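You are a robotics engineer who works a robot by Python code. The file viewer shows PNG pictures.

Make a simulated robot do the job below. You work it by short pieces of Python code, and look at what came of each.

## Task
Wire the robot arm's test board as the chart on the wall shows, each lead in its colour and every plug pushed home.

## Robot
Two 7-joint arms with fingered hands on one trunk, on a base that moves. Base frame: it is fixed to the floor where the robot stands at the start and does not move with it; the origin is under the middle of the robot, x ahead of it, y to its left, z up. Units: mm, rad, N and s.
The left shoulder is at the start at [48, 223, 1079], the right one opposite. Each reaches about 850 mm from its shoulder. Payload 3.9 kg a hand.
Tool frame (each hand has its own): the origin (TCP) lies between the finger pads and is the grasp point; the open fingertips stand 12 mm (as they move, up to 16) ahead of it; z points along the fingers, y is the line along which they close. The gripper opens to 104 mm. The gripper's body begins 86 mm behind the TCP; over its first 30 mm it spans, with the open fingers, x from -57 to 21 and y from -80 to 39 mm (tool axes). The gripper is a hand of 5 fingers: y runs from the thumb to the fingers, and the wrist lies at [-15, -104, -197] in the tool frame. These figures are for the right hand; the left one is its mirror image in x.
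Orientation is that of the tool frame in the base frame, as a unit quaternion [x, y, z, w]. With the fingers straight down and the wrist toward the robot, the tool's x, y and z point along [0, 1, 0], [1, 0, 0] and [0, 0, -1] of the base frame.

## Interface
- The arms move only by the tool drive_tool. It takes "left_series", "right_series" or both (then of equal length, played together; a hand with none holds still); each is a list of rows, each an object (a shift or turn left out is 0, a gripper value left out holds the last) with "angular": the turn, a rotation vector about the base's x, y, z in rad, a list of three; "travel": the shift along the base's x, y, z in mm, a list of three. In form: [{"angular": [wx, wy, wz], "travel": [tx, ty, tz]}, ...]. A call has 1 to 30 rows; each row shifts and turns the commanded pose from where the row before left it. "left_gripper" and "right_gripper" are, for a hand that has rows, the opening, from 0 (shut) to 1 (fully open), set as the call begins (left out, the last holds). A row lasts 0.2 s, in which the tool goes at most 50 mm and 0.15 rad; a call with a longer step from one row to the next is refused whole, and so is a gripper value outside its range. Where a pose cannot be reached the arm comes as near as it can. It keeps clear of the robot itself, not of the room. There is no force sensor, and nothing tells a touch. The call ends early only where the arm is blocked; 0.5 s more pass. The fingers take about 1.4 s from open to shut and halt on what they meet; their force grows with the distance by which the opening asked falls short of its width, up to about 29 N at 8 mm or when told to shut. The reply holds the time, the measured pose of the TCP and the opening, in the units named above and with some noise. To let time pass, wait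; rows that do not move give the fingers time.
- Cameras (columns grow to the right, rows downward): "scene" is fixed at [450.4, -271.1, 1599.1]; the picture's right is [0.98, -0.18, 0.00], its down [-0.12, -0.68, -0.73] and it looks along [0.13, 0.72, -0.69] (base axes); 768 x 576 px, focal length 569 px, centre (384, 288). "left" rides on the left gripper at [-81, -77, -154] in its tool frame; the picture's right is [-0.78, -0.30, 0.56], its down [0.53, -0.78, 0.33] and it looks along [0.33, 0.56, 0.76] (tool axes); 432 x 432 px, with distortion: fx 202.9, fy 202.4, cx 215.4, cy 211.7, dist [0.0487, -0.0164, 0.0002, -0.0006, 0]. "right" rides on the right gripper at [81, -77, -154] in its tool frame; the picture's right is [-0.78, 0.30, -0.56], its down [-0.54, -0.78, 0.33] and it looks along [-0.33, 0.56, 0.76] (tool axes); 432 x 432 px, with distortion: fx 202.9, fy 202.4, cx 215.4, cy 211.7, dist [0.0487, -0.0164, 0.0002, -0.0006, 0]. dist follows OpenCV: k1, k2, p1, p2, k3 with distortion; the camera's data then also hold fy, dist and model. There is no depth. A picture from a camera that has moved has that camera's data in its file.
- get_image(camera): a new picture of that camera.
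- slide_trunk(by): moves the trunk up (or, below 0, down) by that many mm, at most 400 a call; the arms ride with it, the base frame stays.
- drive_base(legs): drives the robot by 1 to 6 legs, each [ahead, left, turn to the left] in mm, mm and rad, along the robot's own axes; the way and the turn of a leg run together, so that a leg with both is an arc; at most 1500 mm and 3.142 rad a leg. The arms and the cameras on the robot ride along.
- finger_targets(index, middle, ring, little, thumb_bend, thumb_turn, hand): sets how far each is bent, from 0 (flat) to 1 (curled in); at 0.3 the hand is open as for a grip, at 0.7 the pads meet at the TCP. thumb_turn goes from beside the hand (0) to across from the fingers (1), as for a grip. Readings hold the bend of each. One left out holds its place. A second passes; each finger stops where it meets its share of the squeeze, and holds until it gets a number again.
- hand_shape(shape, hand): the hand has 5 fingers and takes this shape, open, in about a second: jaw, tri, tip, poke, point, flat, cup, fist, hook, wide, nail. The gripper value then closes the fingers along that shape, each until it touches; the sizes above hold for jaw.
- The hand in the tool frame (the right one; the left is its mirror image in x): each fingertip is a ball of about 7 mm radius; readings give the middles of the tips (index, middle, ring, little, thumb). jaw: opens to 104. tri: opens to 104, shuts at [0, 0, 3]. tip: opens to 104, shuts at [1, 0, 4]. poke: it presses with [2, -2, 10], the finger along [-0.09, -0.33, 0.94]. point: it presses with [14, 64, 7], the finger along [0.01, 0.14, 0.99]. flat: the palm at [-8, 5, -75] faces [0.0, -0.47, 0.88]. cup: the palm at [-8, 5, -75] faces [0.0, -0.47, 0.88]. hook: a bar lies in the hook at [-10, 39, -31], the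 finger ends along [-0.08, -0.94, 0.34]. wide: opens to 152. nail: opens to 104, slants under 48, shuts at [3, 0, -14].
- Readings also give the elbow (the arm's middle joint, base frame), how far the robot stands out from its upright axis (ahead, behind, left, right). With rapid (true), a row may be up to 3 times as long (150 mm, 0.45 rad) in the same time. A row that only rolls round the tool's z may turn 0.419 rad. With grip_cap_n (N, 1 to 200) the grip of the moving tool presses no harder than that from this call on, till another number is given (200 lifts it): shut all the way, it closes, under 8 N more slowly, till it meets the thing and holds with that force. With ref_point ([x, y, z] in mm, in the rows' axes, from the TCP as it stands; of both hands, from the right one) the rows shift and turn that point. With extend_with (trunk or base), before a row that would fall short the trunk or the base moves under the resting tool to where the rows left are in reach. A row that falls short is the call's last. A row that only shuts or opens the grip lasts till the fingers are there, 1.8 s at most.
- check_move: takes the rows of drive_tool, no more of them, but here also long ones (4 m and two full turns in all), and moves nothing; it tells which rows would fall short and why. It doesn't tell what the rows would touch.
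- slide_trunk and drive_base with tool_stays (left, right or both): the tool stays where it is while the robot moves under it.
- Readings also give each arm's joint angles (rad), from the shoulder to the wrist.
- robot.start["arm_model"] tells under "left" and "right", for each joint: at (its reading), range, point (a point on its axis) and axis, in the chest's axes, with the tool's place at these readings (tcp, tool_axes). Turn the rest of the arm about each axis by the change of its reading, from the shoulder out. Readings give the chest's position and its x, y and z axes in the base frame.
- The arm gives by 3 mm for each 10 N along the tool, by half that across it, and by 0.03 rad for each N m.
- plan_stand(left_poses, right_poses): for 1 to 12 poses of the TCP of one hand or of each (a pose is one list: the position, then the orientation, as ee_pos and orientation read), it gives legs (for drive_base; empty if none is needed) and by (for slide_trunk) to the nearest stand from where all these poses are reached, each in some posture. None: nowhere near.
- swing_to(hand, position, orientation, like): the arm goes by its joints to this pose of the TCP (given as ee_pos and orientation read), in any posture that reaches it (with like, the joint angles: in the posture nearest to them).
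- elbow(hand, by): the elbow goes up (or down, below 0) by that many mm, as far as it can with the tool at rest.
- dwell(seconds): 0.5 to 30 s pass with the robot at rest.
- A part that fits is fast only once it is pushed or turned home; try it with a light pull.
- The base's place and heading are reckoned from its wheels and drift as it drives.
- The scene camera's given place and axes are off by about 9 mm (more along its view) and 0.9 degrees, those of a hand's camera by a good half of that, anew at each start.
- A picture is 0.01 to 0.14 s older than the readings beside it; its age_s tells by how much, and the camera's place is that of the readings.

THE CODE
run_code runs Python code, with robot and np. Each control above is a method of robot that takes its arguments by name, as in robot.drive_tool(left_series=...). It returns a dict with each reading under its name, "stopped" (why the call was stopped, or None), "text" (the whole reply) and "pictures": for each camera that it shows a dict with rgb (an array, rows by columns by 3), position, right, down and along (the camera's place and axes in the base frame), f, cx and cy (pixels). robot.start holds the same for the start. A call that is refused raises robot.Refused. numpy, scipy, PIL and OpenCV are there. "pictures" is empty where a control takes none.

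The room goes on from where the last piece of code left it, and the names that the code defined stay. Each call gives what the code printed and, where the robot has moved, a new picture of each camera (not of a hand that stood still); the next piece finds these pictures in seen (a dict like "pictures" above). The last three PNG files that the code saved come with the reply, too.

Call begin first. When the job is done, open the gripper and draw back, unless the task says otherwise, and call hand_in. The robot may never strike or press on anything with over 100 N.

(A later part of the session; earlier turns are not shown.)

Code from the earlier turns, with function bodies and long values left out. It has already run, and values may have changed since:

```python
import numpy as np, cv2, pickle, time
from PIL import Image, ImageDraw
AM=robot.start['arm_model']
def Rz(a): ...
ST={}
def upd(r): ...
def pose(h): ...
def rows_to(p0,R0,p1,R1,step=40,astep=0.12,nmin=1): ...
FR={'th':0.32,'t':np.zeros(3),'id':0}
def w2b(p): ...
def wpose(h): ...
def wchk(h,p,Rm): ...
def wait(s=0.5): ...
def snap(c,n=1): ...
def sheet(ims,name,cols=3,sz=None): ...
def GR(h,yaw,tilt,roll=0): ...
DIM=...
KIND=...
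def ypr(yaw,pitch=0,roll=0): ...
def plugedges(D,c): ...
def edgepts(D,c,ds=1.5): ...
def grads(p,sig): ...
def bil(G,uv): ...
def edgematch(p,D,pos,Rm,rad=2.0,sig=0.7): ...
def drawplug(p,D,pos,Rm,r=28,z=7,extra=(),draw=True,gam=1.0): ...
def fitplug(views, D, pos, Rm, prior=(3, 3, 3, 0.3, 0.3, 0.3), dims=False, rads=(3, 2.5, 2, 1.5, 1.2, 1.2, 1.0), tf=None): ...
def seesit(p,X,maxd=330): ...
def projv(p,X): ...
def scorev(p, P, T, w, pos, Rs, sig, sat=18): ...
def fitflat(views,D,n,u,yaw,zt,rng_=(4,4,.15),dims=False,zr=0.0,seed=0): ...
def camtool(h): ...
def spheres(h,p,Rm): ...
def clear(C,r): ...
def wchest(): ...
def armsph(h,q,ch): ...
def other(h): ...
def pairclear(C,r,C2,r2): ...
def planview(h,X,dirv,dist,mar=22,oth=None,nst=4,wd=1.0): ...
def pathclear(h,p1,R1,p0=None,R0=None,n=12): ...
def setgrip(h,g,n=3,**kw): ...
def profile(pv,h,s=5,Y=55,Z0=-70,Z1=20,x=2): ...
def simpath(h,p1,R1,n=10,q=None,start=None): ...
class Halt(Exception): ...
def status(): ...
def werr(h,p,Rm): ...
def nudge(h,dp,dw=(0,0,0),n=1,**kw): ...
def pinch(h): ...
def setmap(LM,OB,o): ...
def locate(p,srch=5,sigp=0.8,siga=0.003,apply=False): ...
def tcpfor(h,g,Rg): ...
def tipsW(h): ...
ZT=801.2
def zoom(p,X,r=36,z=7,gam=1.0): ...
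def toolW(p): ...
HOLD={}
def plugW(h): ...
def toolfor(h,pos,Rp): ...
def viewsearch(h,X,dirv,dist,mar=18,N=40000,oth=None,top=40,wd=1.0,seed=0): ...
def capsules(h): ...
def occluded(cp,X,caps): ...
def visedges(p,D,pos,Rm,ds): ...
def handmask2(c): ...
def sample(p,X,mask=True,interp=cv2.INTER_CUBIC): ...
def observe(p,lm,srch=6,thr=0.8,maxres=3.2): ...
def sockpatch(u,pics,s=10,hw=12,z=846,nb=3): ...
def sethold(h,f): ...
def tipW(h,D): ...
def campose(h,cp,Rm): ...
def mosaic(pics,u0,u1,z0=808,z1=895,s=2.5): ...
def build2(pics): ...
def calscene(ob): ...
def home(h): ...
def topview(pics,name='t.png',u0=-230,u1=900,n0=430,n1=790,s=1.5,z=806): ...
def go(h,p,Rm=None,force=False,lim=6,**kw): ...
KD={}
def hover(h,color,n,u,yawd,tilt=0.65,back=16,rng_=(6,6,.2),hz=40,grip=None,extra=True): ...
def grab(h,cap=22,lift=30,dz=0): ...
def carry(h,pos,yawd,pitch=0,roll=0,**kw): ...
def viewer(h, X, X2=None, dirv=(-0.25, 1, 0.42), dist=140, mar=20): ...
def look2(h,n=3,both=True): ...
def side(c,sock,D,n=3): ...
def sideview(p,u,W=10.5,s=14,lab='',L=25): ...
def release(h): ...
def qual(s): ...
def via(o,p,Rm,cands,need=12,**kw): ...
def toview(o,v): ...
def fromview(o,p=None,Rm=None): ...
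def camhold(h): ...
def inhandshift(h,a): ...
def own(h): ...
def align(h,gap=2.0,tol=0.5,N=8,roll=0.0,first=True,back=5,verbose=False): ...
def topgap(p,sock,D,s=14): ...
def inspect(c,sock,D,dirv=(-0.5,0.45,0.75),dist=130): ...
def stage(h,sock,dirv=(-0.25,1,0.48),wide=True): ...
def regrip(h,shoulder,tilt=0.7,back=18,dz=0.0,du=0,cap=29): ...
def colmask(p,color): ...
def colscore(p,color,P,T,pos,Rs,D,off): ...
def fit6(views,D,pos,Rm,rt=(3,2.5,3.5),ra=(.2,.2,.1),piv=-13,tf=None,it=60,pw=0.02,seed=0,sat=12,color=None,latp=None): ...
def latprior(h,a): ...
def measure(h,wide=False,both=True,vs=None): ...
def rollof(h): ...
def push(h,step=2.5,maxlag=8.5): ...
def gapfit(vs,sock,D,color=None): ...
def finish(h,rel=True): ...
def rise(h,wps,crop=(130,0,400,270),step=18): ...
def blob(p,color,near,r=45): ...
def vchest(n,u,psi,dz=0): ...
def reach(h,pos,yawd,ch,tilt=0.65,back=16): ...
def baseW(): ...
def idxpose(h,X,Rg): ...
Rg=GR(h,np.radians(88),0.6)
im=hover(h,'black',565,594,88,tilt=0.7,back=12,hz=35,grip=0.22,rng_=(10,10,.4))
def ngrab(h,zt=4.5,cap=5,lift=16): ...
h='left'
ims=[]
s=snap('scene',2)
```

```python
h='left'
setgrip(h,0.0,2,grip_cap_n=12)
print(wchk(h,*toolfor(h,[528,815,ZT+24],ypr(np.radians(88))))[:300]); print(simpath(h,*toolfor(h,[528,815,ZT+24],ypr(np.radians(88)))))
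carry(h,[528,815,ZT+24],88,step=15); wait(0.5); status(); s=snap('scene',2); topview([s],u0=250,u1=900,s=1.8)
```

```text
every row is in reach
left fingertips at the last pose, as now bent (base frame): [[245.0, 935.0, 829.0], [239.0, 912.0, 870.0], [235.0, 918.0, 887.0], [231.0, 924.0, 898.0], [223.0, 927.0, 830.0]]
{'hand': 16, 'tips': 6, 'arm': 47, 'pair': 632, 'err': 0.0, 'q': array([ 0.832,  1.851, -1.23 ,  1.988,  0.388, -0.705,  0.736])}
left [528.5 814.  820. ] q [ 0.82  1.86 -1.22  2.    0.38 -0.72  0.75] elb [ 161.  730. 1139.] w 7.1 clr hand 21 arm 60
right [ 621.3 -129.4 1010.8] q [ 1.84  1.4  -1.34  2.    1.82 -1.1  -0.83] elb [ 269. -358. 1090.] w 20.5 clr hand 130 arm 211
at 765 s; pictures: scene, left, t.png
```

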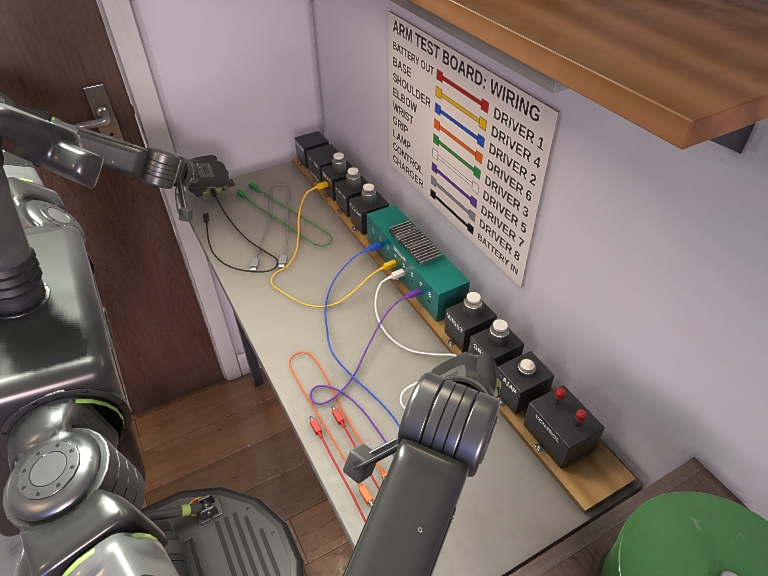

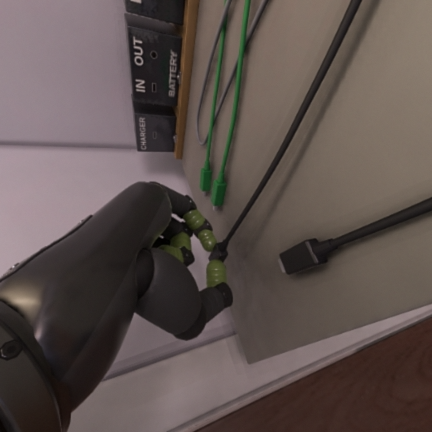

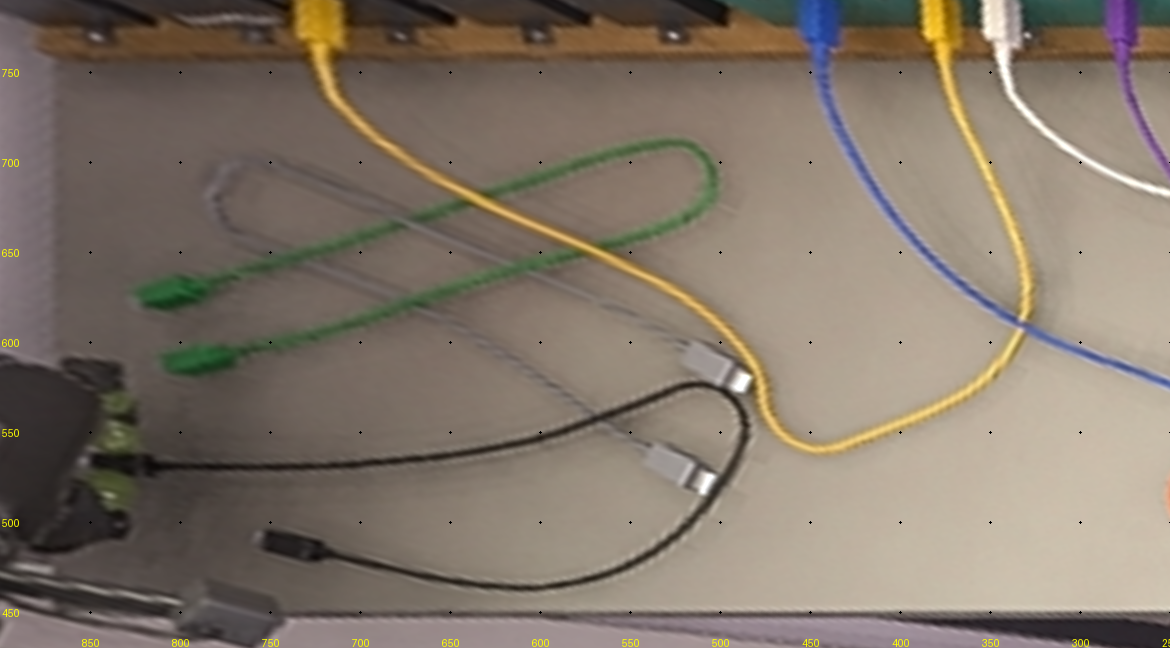

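```python
h='left'
setgrip(h,0.0,2,grip_cap_n=20)
for P,yw,pt in (([520,810,900],88,0.2),([495,790,1020],85,0.45)):
    T=toolfor(h,P,ypr(np.radians(yw),-pt)); print(wchk(h,*T)[:100].split('\n')[0],simpath(h,*T), np.round(ypr(0,pt)@[1,0,0],2))
status()
```

```text
every row is in reach {'hand': 26, 'tips': 16, 'arm': 62, 'pair': 636, 'err': 0.0, 'q': array([ 0.696,  2.061, -0.964,  1.964,  1.066, -0.525,  0.351])} [0.98 0.   0.2 ]
every row is in reach {'hand': 38, 'tips': 28, 'arm': 69, 'pair': 623, 'err': 0.0, 'q': array([ 0.795,  2.233, -0.781,  1.817,  2.057, -0.76 , -0.394])} [0.9  0.   0.43]
left [528.7 814.  820. ] q [ 0.82  1.86 -1.22  2.    0.38 -0.72  0.75] elb [ 161.  730. 1139.] w 7.0 clr hand 21 arm 60
right [ 621.3 -129.4 1010.8] q [ 1.84  1.4  -1.34  2.    1.82 -1.1  -0.83] elb [ 269. -358. 1090.] w 20.5 clr hand 130 arm 211
at 766 s; pictures: scene
```

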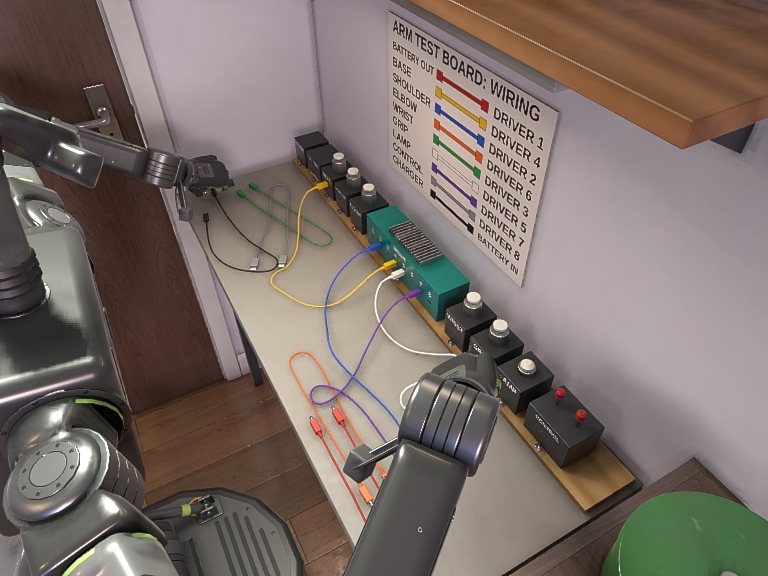

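```python
h='left'
for P,yw,pt in (([520,805,900],86,0.1),([500,780,1010],80,0.3)):
    T=toolfor(h,P,ypr(np.radians(yw),pt)); t=wchk(h,*T); print(t[:100].split('\n')[0],simpath(h,*T))
    if not t.startswith('every'): break
    carry(h,P,yw,pt,step=15)
wait(1.0); status(); s=snap('scene',2); Image.fromarray(s['rgb']).crop((150,100,400,350)).resize((1000,1000),Image.BICUBIC).save('a.png')
```

```text
every row is in reach {'hand': 25, 'tips': 16, 'arm': 61, 'pair': 640, 'err': 0.0, 'q': array([ 0.825,  1.99 , -1.088,  2.126,  0.492, -0.777,  0.61 ])}
every row is in reach {'hand': 104, 'tips': 96, 'arm': 94, 'pair': 625, 'err': 0.001, 'q': array([ 0.844,  2.238, -0.919,  2.31 ,  0.574, -0.777,  0.475])}
left [ 499.7  779.3 1003.6] q [ 0.84  2.25 -0.92  2.32  0.57 -0.78  0.48] elb [  90.  675. 1233.] w 7.0 clr hand 140 arm 156
right [ 621.7 -129.2 1011.1] q [ 1.84  1.4  -1.34  2.    1.82 -1.1  -0.83] elb [ 269. -358. 1090.] w 20.5 clr hand 130 arm 212
at 771 s; pictures: scene, left, a.png
```

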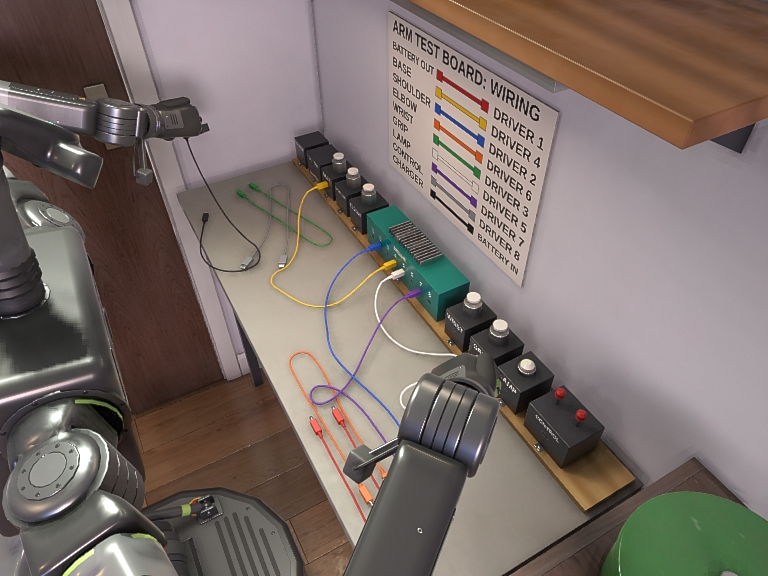

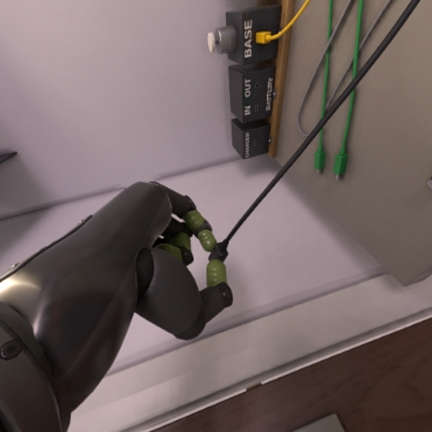

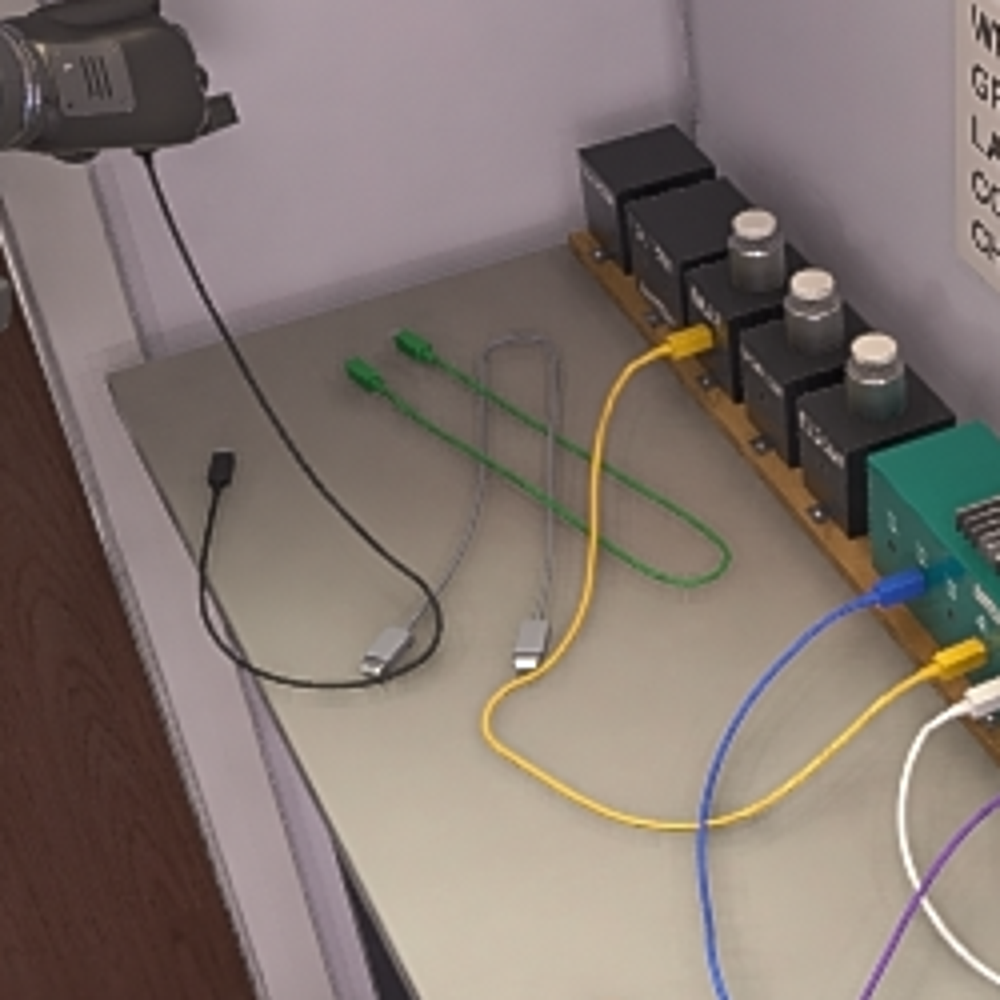

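```python
h='left'
ims=[]
for P,yw,pt in (([570,600,1030],45,0.3),([580,400,1000],0,0.3)):
    T=toolfor(h,P,ypr(np.radians(yw),pt)); t=wchk(h,*T); print(t[:200].split('\n')[0],simpath(h,*T))
    if not t.startswith('every'): break
    carry(h,P,yw,pt,step=18); wait(0.6); s=snap('scene',2); ims.append(Image.fromarray(s['rgb']).crop((150,130,400,380)).resize((750,750),Image.BICUBIC))
status(); sheet(ims,'a.png')
```

```text
every row is in reach {'hand': 155, 'tips': 140, 'arm': 146, 'pair': 579, 'err': 0.0, 'q': array([ 0.695,  2.167, -0.573,  2.464,  0.689, -0.528,  0.276])}
left hand would fall short: row 1 (row 1: joint 4 at its end (1 is at the shoulder); short by 127.0 mm and 0.471 rad; another posture of the arm reaches the last pose; with extend_with the robot looks {'hand': 188, 'tips': 184, 'arm': 112, 'pair': 413, 'err': 0.023, 'q': array([ 0.153,  2.012, -0.05 ,  2.479,  0.907, -0.135, -0.232])}
left [ 570.6  602.6 1023.4] q [ 0.71  2.17 -0.58  2.47  0.71 -0.52  0.26] elb [ 125.  691. 1234.] w 7.0 clr hand 218 arm 145
right [ 621.8 -129.5 1010.9] q [ 1.84  1.4  -1.34  2.    1.82 -1.11 -0.83] elb [ 270. -356. 1090.] w 20.5 clr hand 131 arm 211
at 774 s; pictures: scene, left, a.png
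```

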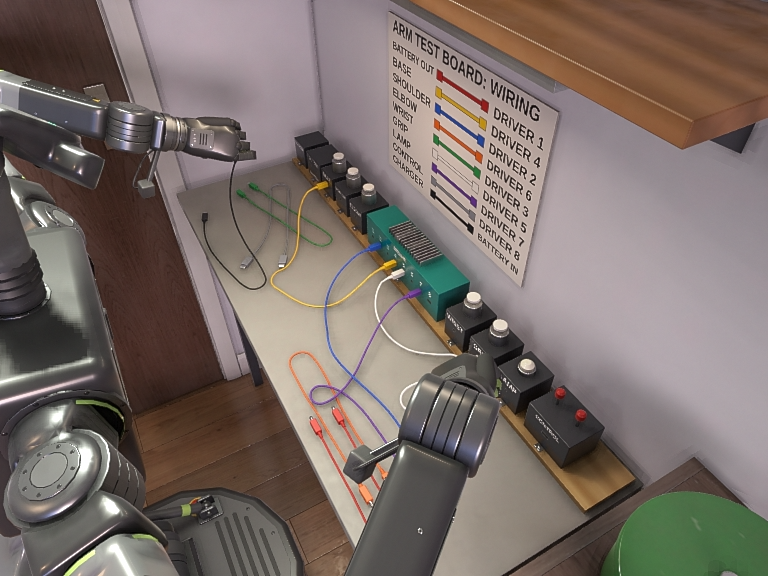

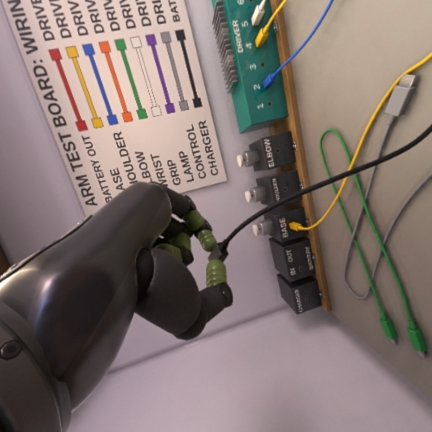

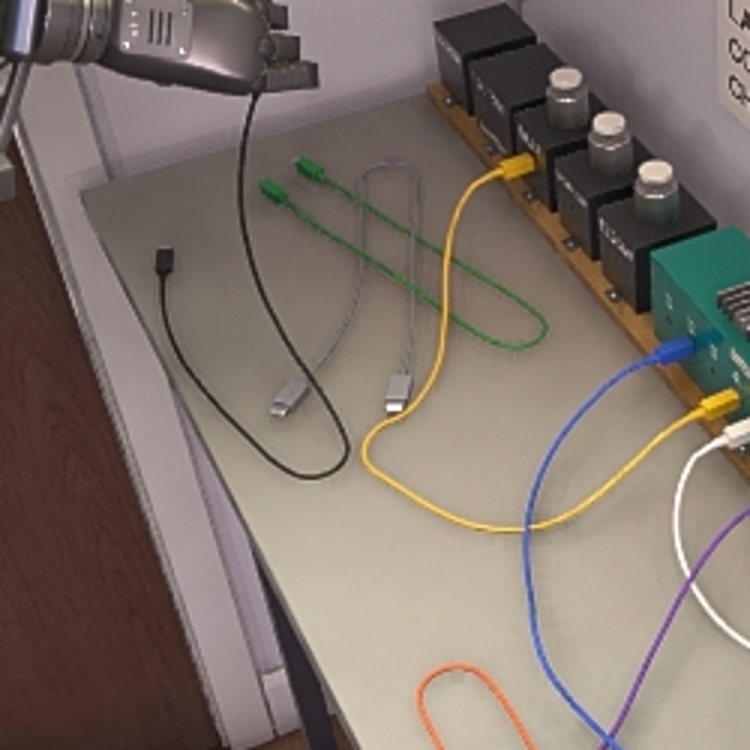

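```python
h='left'
print(np.array(AM[h]['range']).T)
def chkpath(h,poses):
    p0,R0=pose(h); rows=[]
    for p,Rm in poses:
        p1,R1=w2b(p),Rz(FR['th'])@Rm; rows+=rows_to(p0,R0,p1,R1,4000,3); p0,R0=p1,R1
    t=robot.check_move(**{h+'_series':rows})['text']; return t.split('\n')[0][:330]
for yw in (30,50,70):
    W=[([660,480,980],35,0.2),([660,300,920],15,0.1),([640,330,860],yw*0.7,0),([625,435,806],yw,0)]
    print(yw,chkpath(h,[toolfor(h,P,ypr(np.radians(y),pt)) for P,y,pt in W]))
```

```text
[[-1.152 -0.401 -2.566  0.035 -2.862 -2.007 -3.002]
 [ 2.967  2.566  2.566  2.513  2.862  2.007  3.002]]
30 every row is in reach
50 every row is in reach
70 every row is in reach
at 774 s; pictures: scene
```

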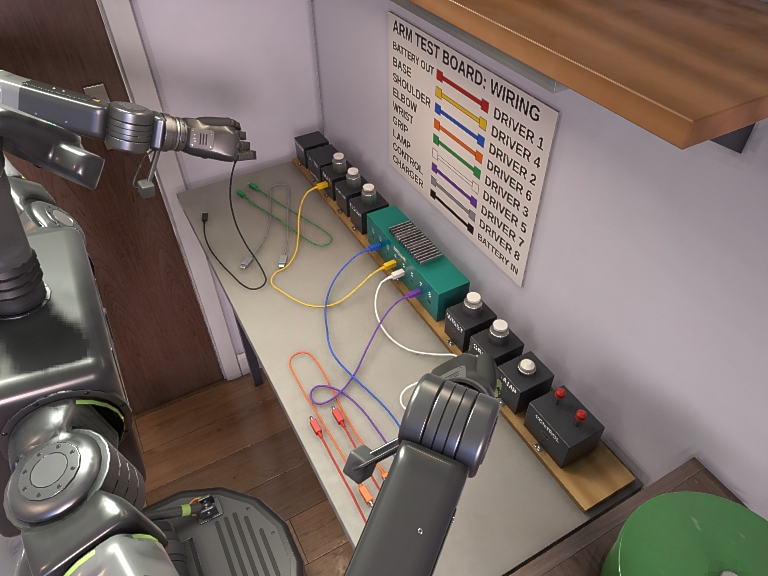

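```python
h='left'; ims=[]
for P,y,pt in [([660,480,980],35,0.2),([660,300,920],15,0.1),([640,330,860],45,0),([625,430,825],65,0)]:
    carry(h,P,y,pt,step=18); wait(0.5); s=snap('scene',1); ims.append(Image.fromarray(s['rgb']).crop((150,150,420,420)).resize((540,540),Image.BICUBIC))
status(); sheet(ims,'a.png',2); topview([snap('scene',2),snap(h,1)],u0=150,u1=800,s=1.8)
```

```text
left [625.6 430.7 818.6] q [-1.09  2.41  0.76  2.29  0.47 -1.37  1.22] elb [ 446.  620. 1149.] w 7.1 clr hand 20 arm 185
right [ 622.  -130.4 1010.2] q [ 1.87  1.41 -1.37  2.    1.82 -1.1  -0.83] elb [ 267. -357. 1090.] w 20.5 clr hand 128 arm 211
at 787 s; pictures: scene, left, a.png, t.png
```

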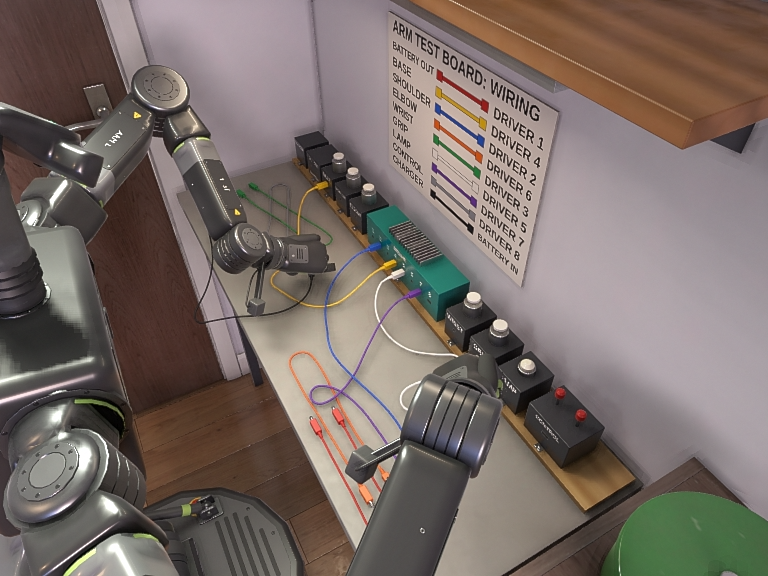

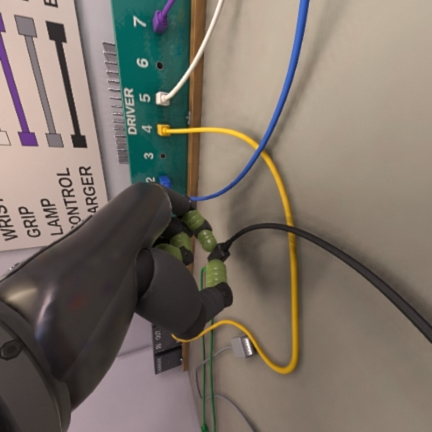

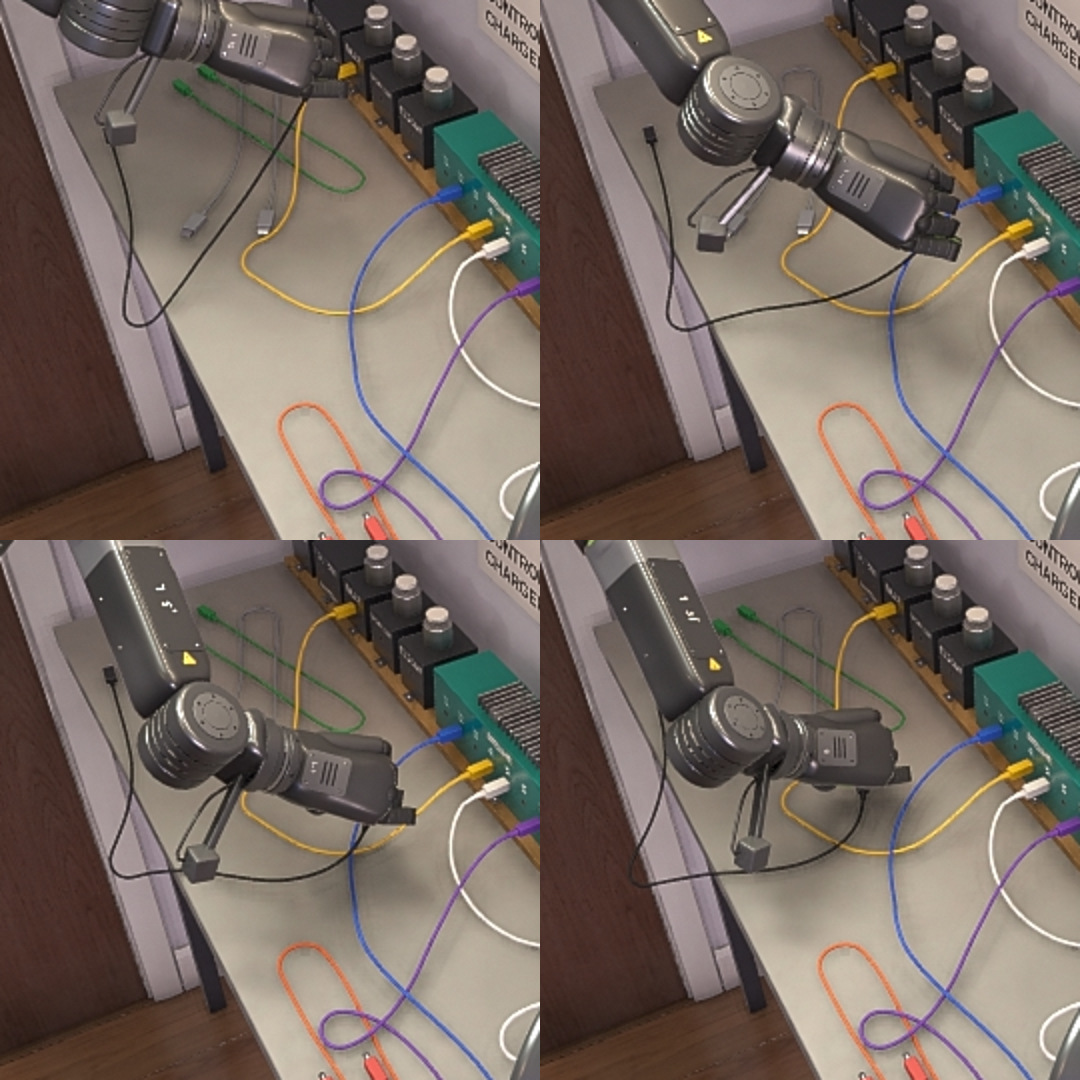

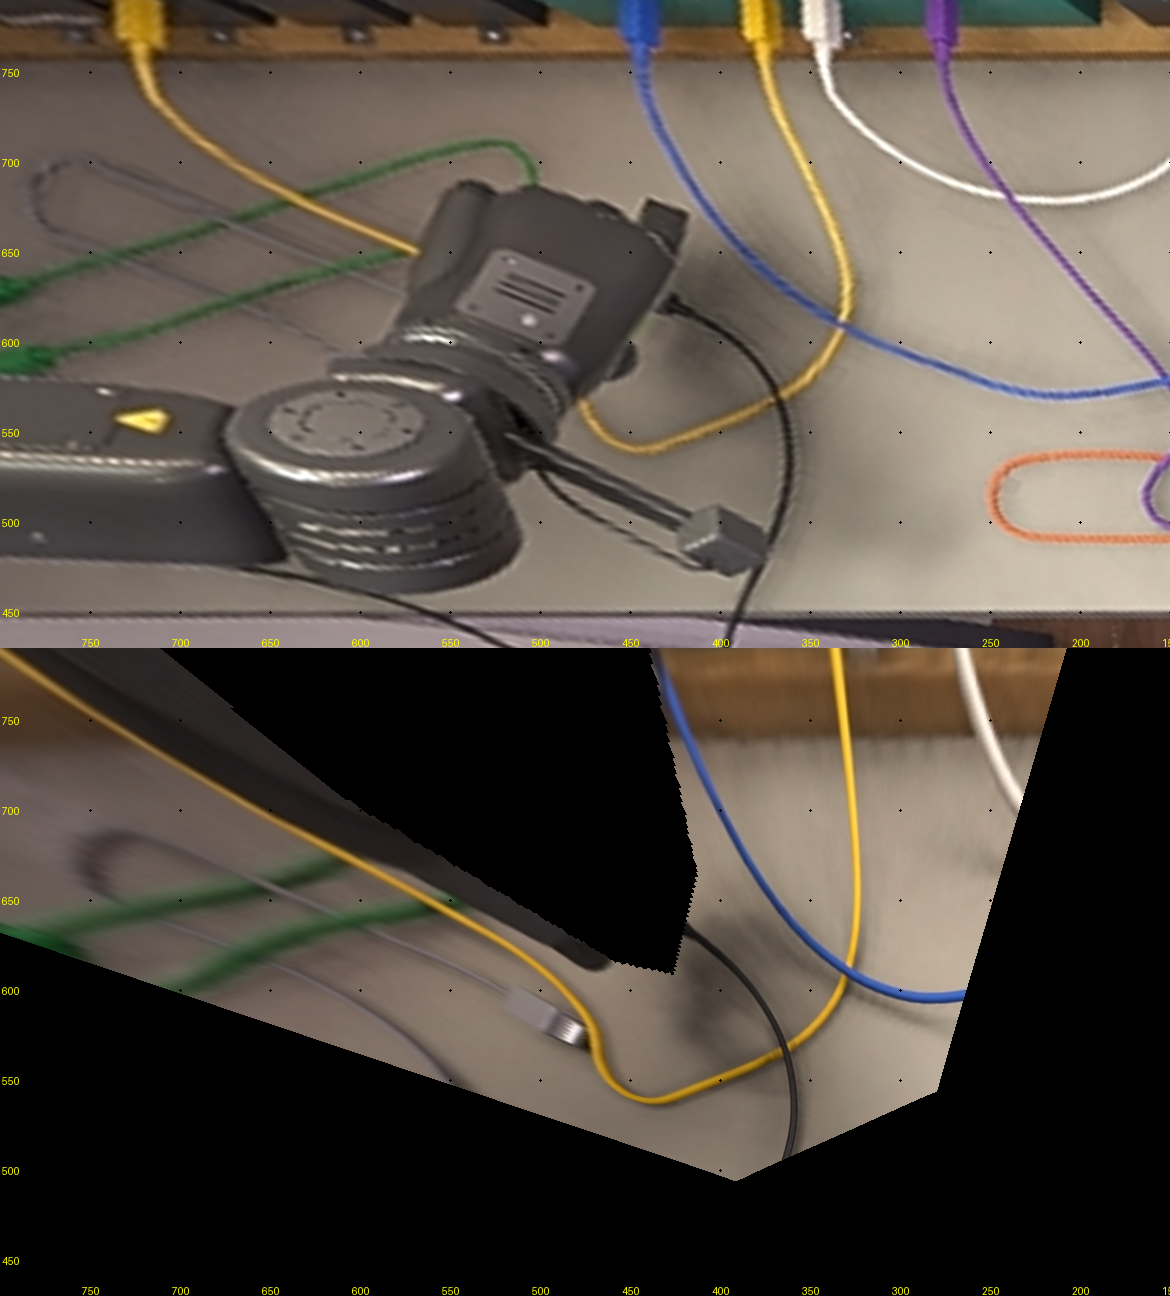

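```python
h='left'
W=[([712,455,830],15,0)]
print(chkpath(h,[toolfor(h,P,ypr(np.radians(y),pt)) for P,y,pt in W]), simpath(h,*toolfor(h,W[0][0],ypr(np.radians(15)))))
carry(h,[712,455,830],15,step=12); wait(0.8); status(); print(tipsW(h))
```

```text
every row is in reach {'hand': 17, 'tips': 8, 'arm': 123, 'pair': 417, 'err': 0.0, 'q': array([-0.89 ,  2.172,  0.504,  1.898,  0.161, -0.096,  0.666])}
left [710.  453.6 823.8] q [-0.84  2.18  0.47  1.92  0.13 -0.1   0.71] elb [ 378.  673. 1165.] w 6.7 clr hand 23 arm 126
right [ 621.9 -130.4 1010.4] q [ 1.94  1.41 -1.43  2.    1.84 -1.1  -0.83] elb [ 269. -356. 1092.] w 20.5 clr hand 129 arm 208
[[702.023 441.381 831.91 ]
 [694.862 463.284 833.2  ]]
at 790 s; pictures: scene, left
```

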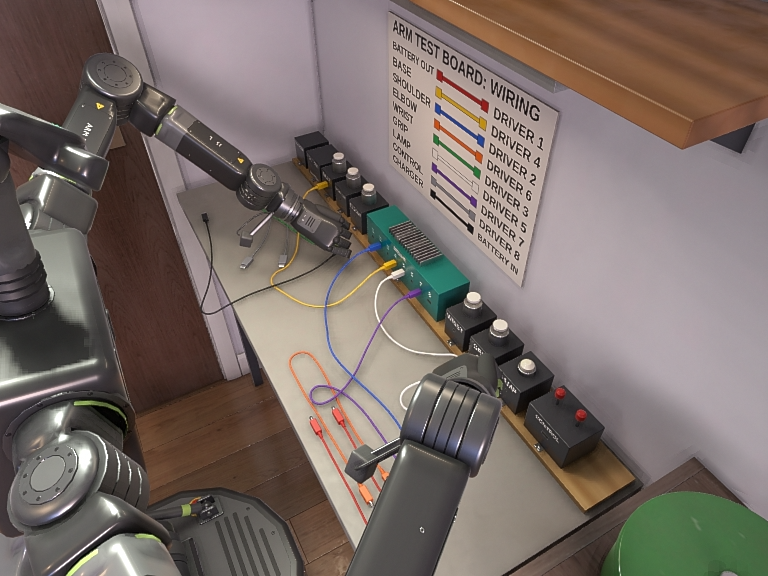

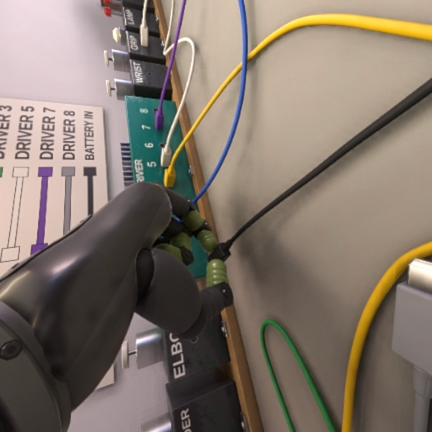

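```python
def place(h,dz=0.0,op=None,up=35,zt=None):
    D=KD[h]['D']; t=tipsW(h).mean(0); z=(ZT+7.2 if zt is None else zt)+dz
    nudge(h,[0,0,z-t[2]],n=max(2,int(abs(z-t[2])/5))); print('down',tipsW(h).round(1).tolist(),plugW(h)[0].round(1))
    setgrip(h,op or (D['W']+9)/104,7); nudge(h,[0,0,up],n=4); wait(0.5)
h='left'
setgrip(h,0.0,2,grip_cap_n=8); place(h,dz=0.8)
a=snap(h,2); f=fitflat([a],DIM['usbc'],712,455,np.radians(15),ZT,(8,8,.4)); print(f['pos'].round(1),np.degrees(f['yaw']).round(1),f['score']); B1=f
sheet([drawplug(a,DIM['usbc'],f['pos'],f['R'],r=36,z=7,gam=.6)],'g.png')
go(h,[690,560,960],GR(h,np.radians(20),0.6)); status()
print(wchk(h,[620,700,1000],GR(h,np.radians(40),0.5)))
```

```text
down [[703.2, 441.3, 809.2], [697.0, 463.6, 811.9]] [712.9 454.6 807.7]
[715.4 455.  804.4] 10.1 0.39284150023275366
left [689.7 559.6 959.9] q [-0.19  2.38 -0.12  1.82  0.28  0.39  0.9 ] elb [ 303.  642. 1289.] w 22.3 clr hand 102 arm 197
right [ 621.7 -130.2 1010.4] q [ 1.94  1.41 -1.43  2.    1.84 -1.1  -0.83] elb [ 271. -357. 1091.] w 20.5 clr hand 128 arm 208
every row is in reach
left fingertips at the last pose, as now bent (base frame): [[368.0, 847.0, 1010.0], [346.0, 853.0, 1046.0], [348.0, 865.0, 1060.0], [350.0, 872.0, 1072.0], [335.0, 867.0, 1012.0]]
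at 797 s; pictures: scene, left, g.png
```

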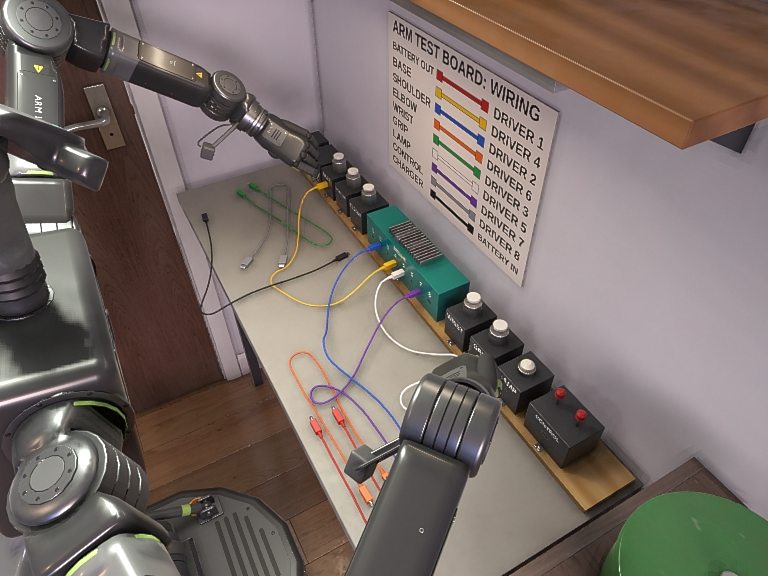

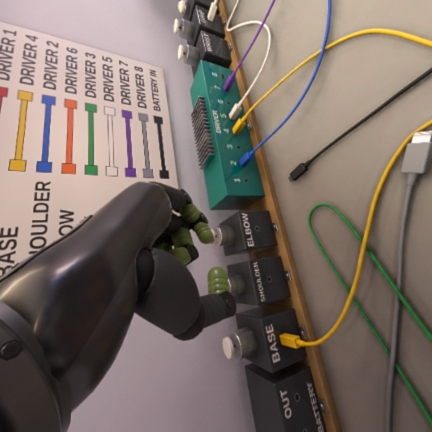

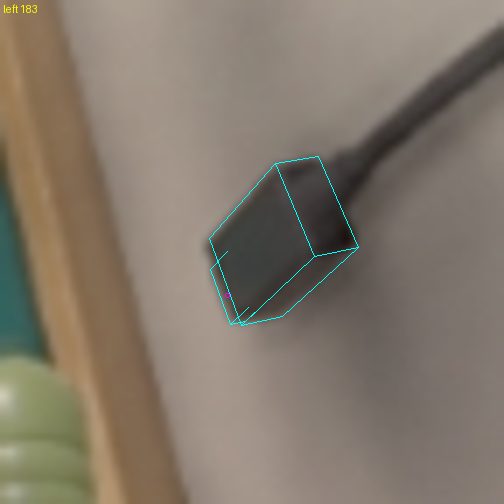

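```python
h='left'
go(h,[650,690,1000],GR(h,np.radians(35),0.5)); upd(robot.elbow(hand=h,by=-170)); status()
s=snap('scene',3); topview([s],u0=350,u1=700,n0=430,n1=660,s=3)
for n,u,yw in ((505,530,-135),(583,492,-115)):
    f=fitflat([s],DIM['usba'],n,u,np.radians(yw),ZT,(10,10,.4)); print(f['pos'].round(1),np.degrees(f['yaw']).round(1),f['score'])
h='right'
for tl in (0.3,0.5,0.65):
    Rg=GR(h,np.radians(45),tl); P=[tcpfor(h,[620,250,1000],GR(h,0.3,0.5)),GR(h,0.3,0.5)]
    print(tl,chkpath(h,[P,(tcpfor(h,[515,540,900],Rg),Rg),(tcpfor(h,[515,540,808],Rg),Rg),(tcpfor(h,[565,530,815],Rg),GR(h,np.radians(70),tl))]))
```

```text
left [650.1 690.4 998.2] q [ 0.18  1.74  0.1   1.63 -1.12  0.95  2.03] elb [ 226.  733. 1136.] w 22.3 clr hand 128 arm 57
right [ 620.7 -128.9 1011.6] q [ 1.93  1.41 -1.44  2.    1.83 -1.09 -0.84] elb [ 265. -356. 1096.] w 20.5 clr hand 130 arm 211
[509.8 530.5 804.9] -145.5 0.17742726097807918
[581.4 494.8 804.9] -119.3 0.192771288982713
0.3 right hand would fall short: row 2, 3, 4 (row 2: joint 2 at its end (1 is at the shoulder); short by 26.0 mm and 0.035 rad; no clear posture reaches the last pose from here; it does with the base 71.0 mm ahead and 71.0 to the left; it does with the tool turned by [0.367, -0.367, -0.105] rad about the base axes; with extend_with 
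0.5 right hand would fall short: row 4 (row 4: joint 2 at its end (1 is at the shoulder); short by 38.0 mm and 0.332 rad; no clear posture reaches the last pose from here; it does with the base 71.0 mm ahead and 71.0 to the left; it does with the tool turned by [0.175, -0.175, -0.087] rad about the base axes; with extend_with the ro
0.65 right hand would fall short: row 4 (row 4: joint 2 at its end (1 is at the shoulder); short by 8.0 mm and 0.07 rad; the last pose is in reach with the trunk moved by -100.0 mm; with extend_with the robot looks for a place from which the rows are in reach)
at 801 s; pictures: scene, left, t.png
```

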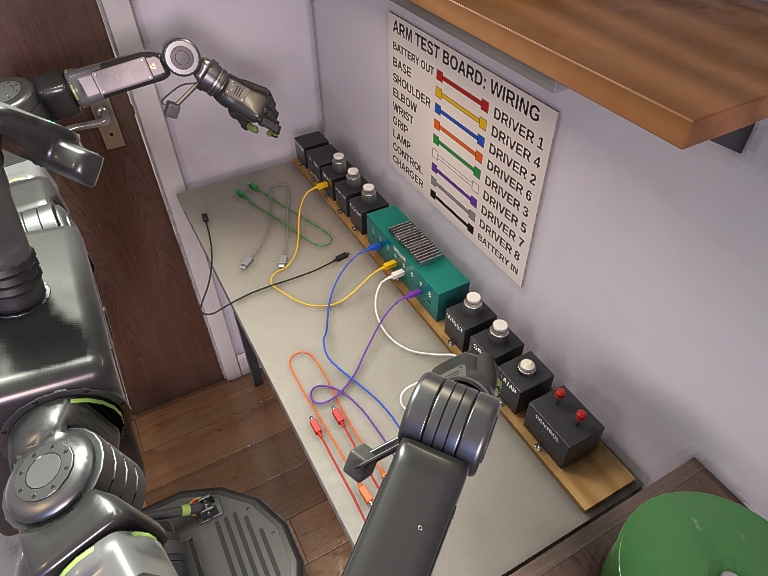

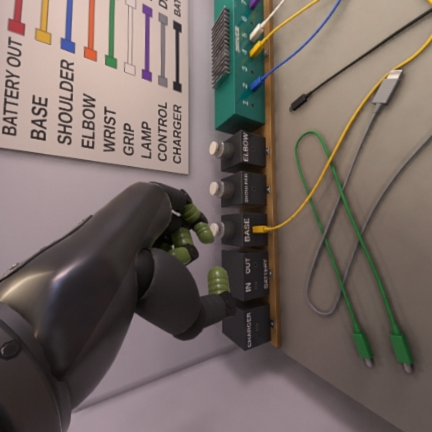

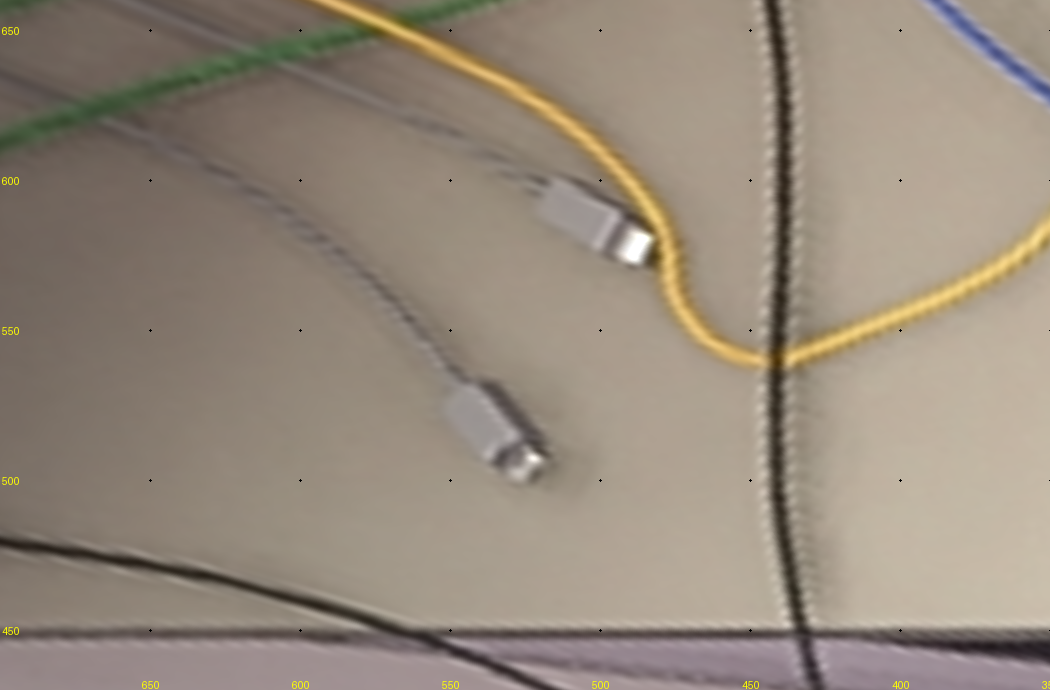

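```python
src='''
def hover(h,color,n,u,yawd,tilt=0.65,back=16,rng_=(6,6,.2),hz=40,grip=None,rev=False,roll=0.0):
    D=DIM[KIND[color]]; yaw=np.radians(yawd); Rg=GR(h,yaw+np.pi*rev,tilt,roll); g=np.array([n,u,ZT+7])+ypr(yaw)@[-back,0,0]
    setgrip(h,grip or (D['W']+11)/104,3)
    if wpose(h)[0][2]>900: go(h,tcpfor(h,g+[0,0,max(100,hz)],Rg),Rg)
    go(h,tcpfor(h,g+[0,0,hz],Rg),Rg); wait(0.6)
    a=snap(h,2); a['caps']=capsules(h); f=fitflat([a],D,n,u,yaw,ZT,rng_); KD[h]=dict(D=D,f=f,tilt=tilt,back=back,color=color,pic=a,rev=rev,roll=roll)
    print('seen',f['pos'].round(1),round(np.degrees(f['yaw']),1),'score %.2f'%f['score']); return drawplug(a,D,f['pos'],f['R'],r=36,z=7,gam=.7)
def grab2(h,zt=4.5,cap0=5,cap=None,lift=16):
    k=KD[h]; f=k['f']; Rg=GR(h,f['yaw']+np.pi*k['rev'],k['tilt'],k.get('roll',0)); g=f['pos']+f['R']@[-k['back'],0,0]
    go(h,tcpfor(h,[g[0],g[1],ZT+17],Rg),Rg,step=12,lim=0); t=tipsW(h).mean(0)
    nudge(h,[(g[0]-t[0])*.7,(g[1]-t[1])*.7,ZT+9-t[2]],n=3); log=[tipsW(h)[:,2].round(1).tolist()]
    for i in range(int(round((9-zt)/1.5))): nudge(h,[0,0,-1.5]); log.append(tipsW(h)[:,2].round(1).tolist())
    print('z',log,'tips',tipsW(h).round(1).tolist(),'want',g.round(1))
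    setgrip(h,0.0,10,grip_cap_n=cap0); p,Rm=wpose(h); t=tipsW(h).mean(0); print('closed',ST[h+'_width'],tipsW(h).round(1).tolist())
    lat=f['R'][:,1]*((t-f['pos'])@f['R'][:,1]); HOLD[h]=[Rm.T@(f['pos']+lat-p),Rm.T@f['R']]
    a=snap(h,2); ims=[drawplug(a,k['D'],*plugW(h),r=36,z=7,gam=.7)]
    if lift:
        nudge(h,[0,0,lift],n=max(2,int(lift/6)))
        if cap: setgrip(h,0.0,3,grip_cap_n=cap)
        wait(0.5); a=snap(h,2); print('lifted',ST[h+'_width'],ST[h+'_fingertips'][0],ST[h+'_fingertips'][4]); ims.append(drawplug(a,k['D'],*plugW(h),r=36,z=7,gam=.7))
    return ims
'''
open('h24.py','w').write(src); exec(src)
h='right'
go(h,tcpfor(h,[620,250,1000],GR(h,0.3,0.5)),GR(h,0.3,0.5))
for r in (0.06,-0.06):
    Rg=GR(h,0,0.65,r); t=np.array(ST[h+'_fingertips']); print(r,(Rg@t[0])[2]-(Rg@t[4])[2])
im=hover(h,'grey',510,530.5,-143,tilt=0.7,back=12,rng_=(8,8,.35),hz=35,rev=True); sheet([im],'g.png'); status()
```

```text
0.06 1.0867516237592798
-0.06 -2.9428296116593975
seen [505.7 524.6 804.9] -137.1 score 0.16
left [648.4 690.8 997.3] q [ 0.19  1.75  0.09  1.64 -1.13  0.95  2.04] elb [ 223.  733. 1138.] w 22.3 clr hand 128 arm 54
right [517.3 537.9 844.8] q [ 1.52 -0.3  -1.62  1.39  1.16 -0.65 -0.66] elb [ 504.   76. 1016.] w 26.0 clr hand 45 arm 144
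at 809 s; pictures: scene, right, g.png
```

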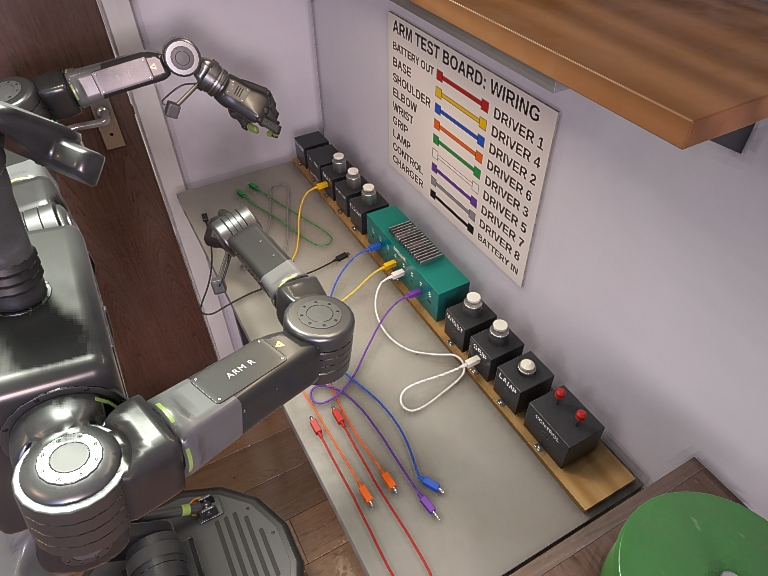

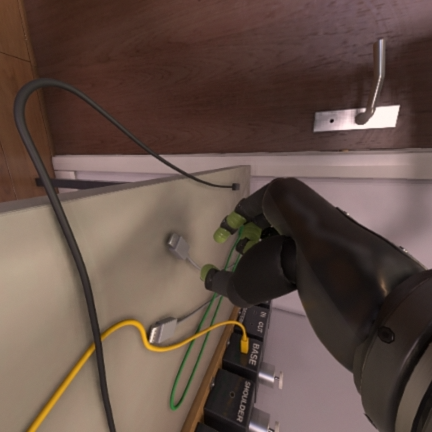

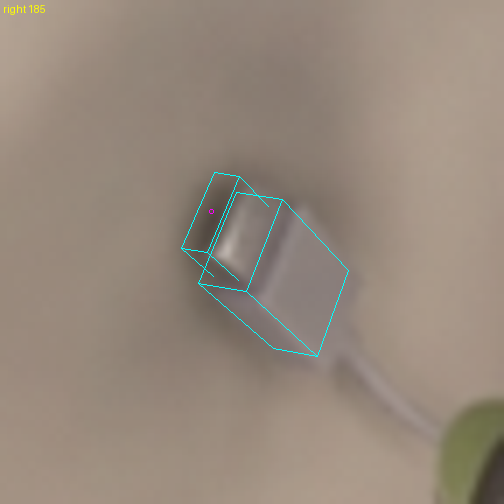

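```python
h='right'; a=KD[h]['pic']; D=DIM['usba']
f=fitflat([a],D,510,530.5,np.radians(-141),ZT,(2.5,2.5,.15)); print(f['pos'].round(1),np.degrees(f['yaw']).round(1),f['score']); KD[h]['f']=f; KD[h]['roll']=0.03
ims=[drawplug(a,D,f['pos'],f['R'],r=36,z=7,gam=.9)]
ims+=grab2(h,zt=4.5,cap0=4,lift=10); sheet(ims,'g.png'); status()
```

```text
[509.2 529.7 804.9] -135.7 0.1571373721019863
z [[810.0, 809.6], [810.3, 810.1], [810.0, 809.6], [809.2, 810.0]] tips [[504.0, 551.4, 809.2], [532.4, 523.9, 810.0]] want [517.8 538.1 804.9]
closed 7.6 [[506.5, 549.4, 806.5], [525.4, 531.2, 809.2]]
lifted 6.6 [1.8, 12.8, 5.7] [-1.0, -12.8, 2.4]
left [648.5 690.8 997.5] q [ 0.19  1.75  0.09  1.64 -1.13  0.95  2.04] elb [ 219.  732. 1141.] w 22.3 clr hand 128 arm 54
right [516.4 535.6 819.3] q [ 1.4  -0.28 -1.58  1.32  1.35 -0.63 -1.02] elb [495.  71. 984.] w 6.6 clr hand 18 arm 110
at 816 s; pictures: scene, right, g.png
```

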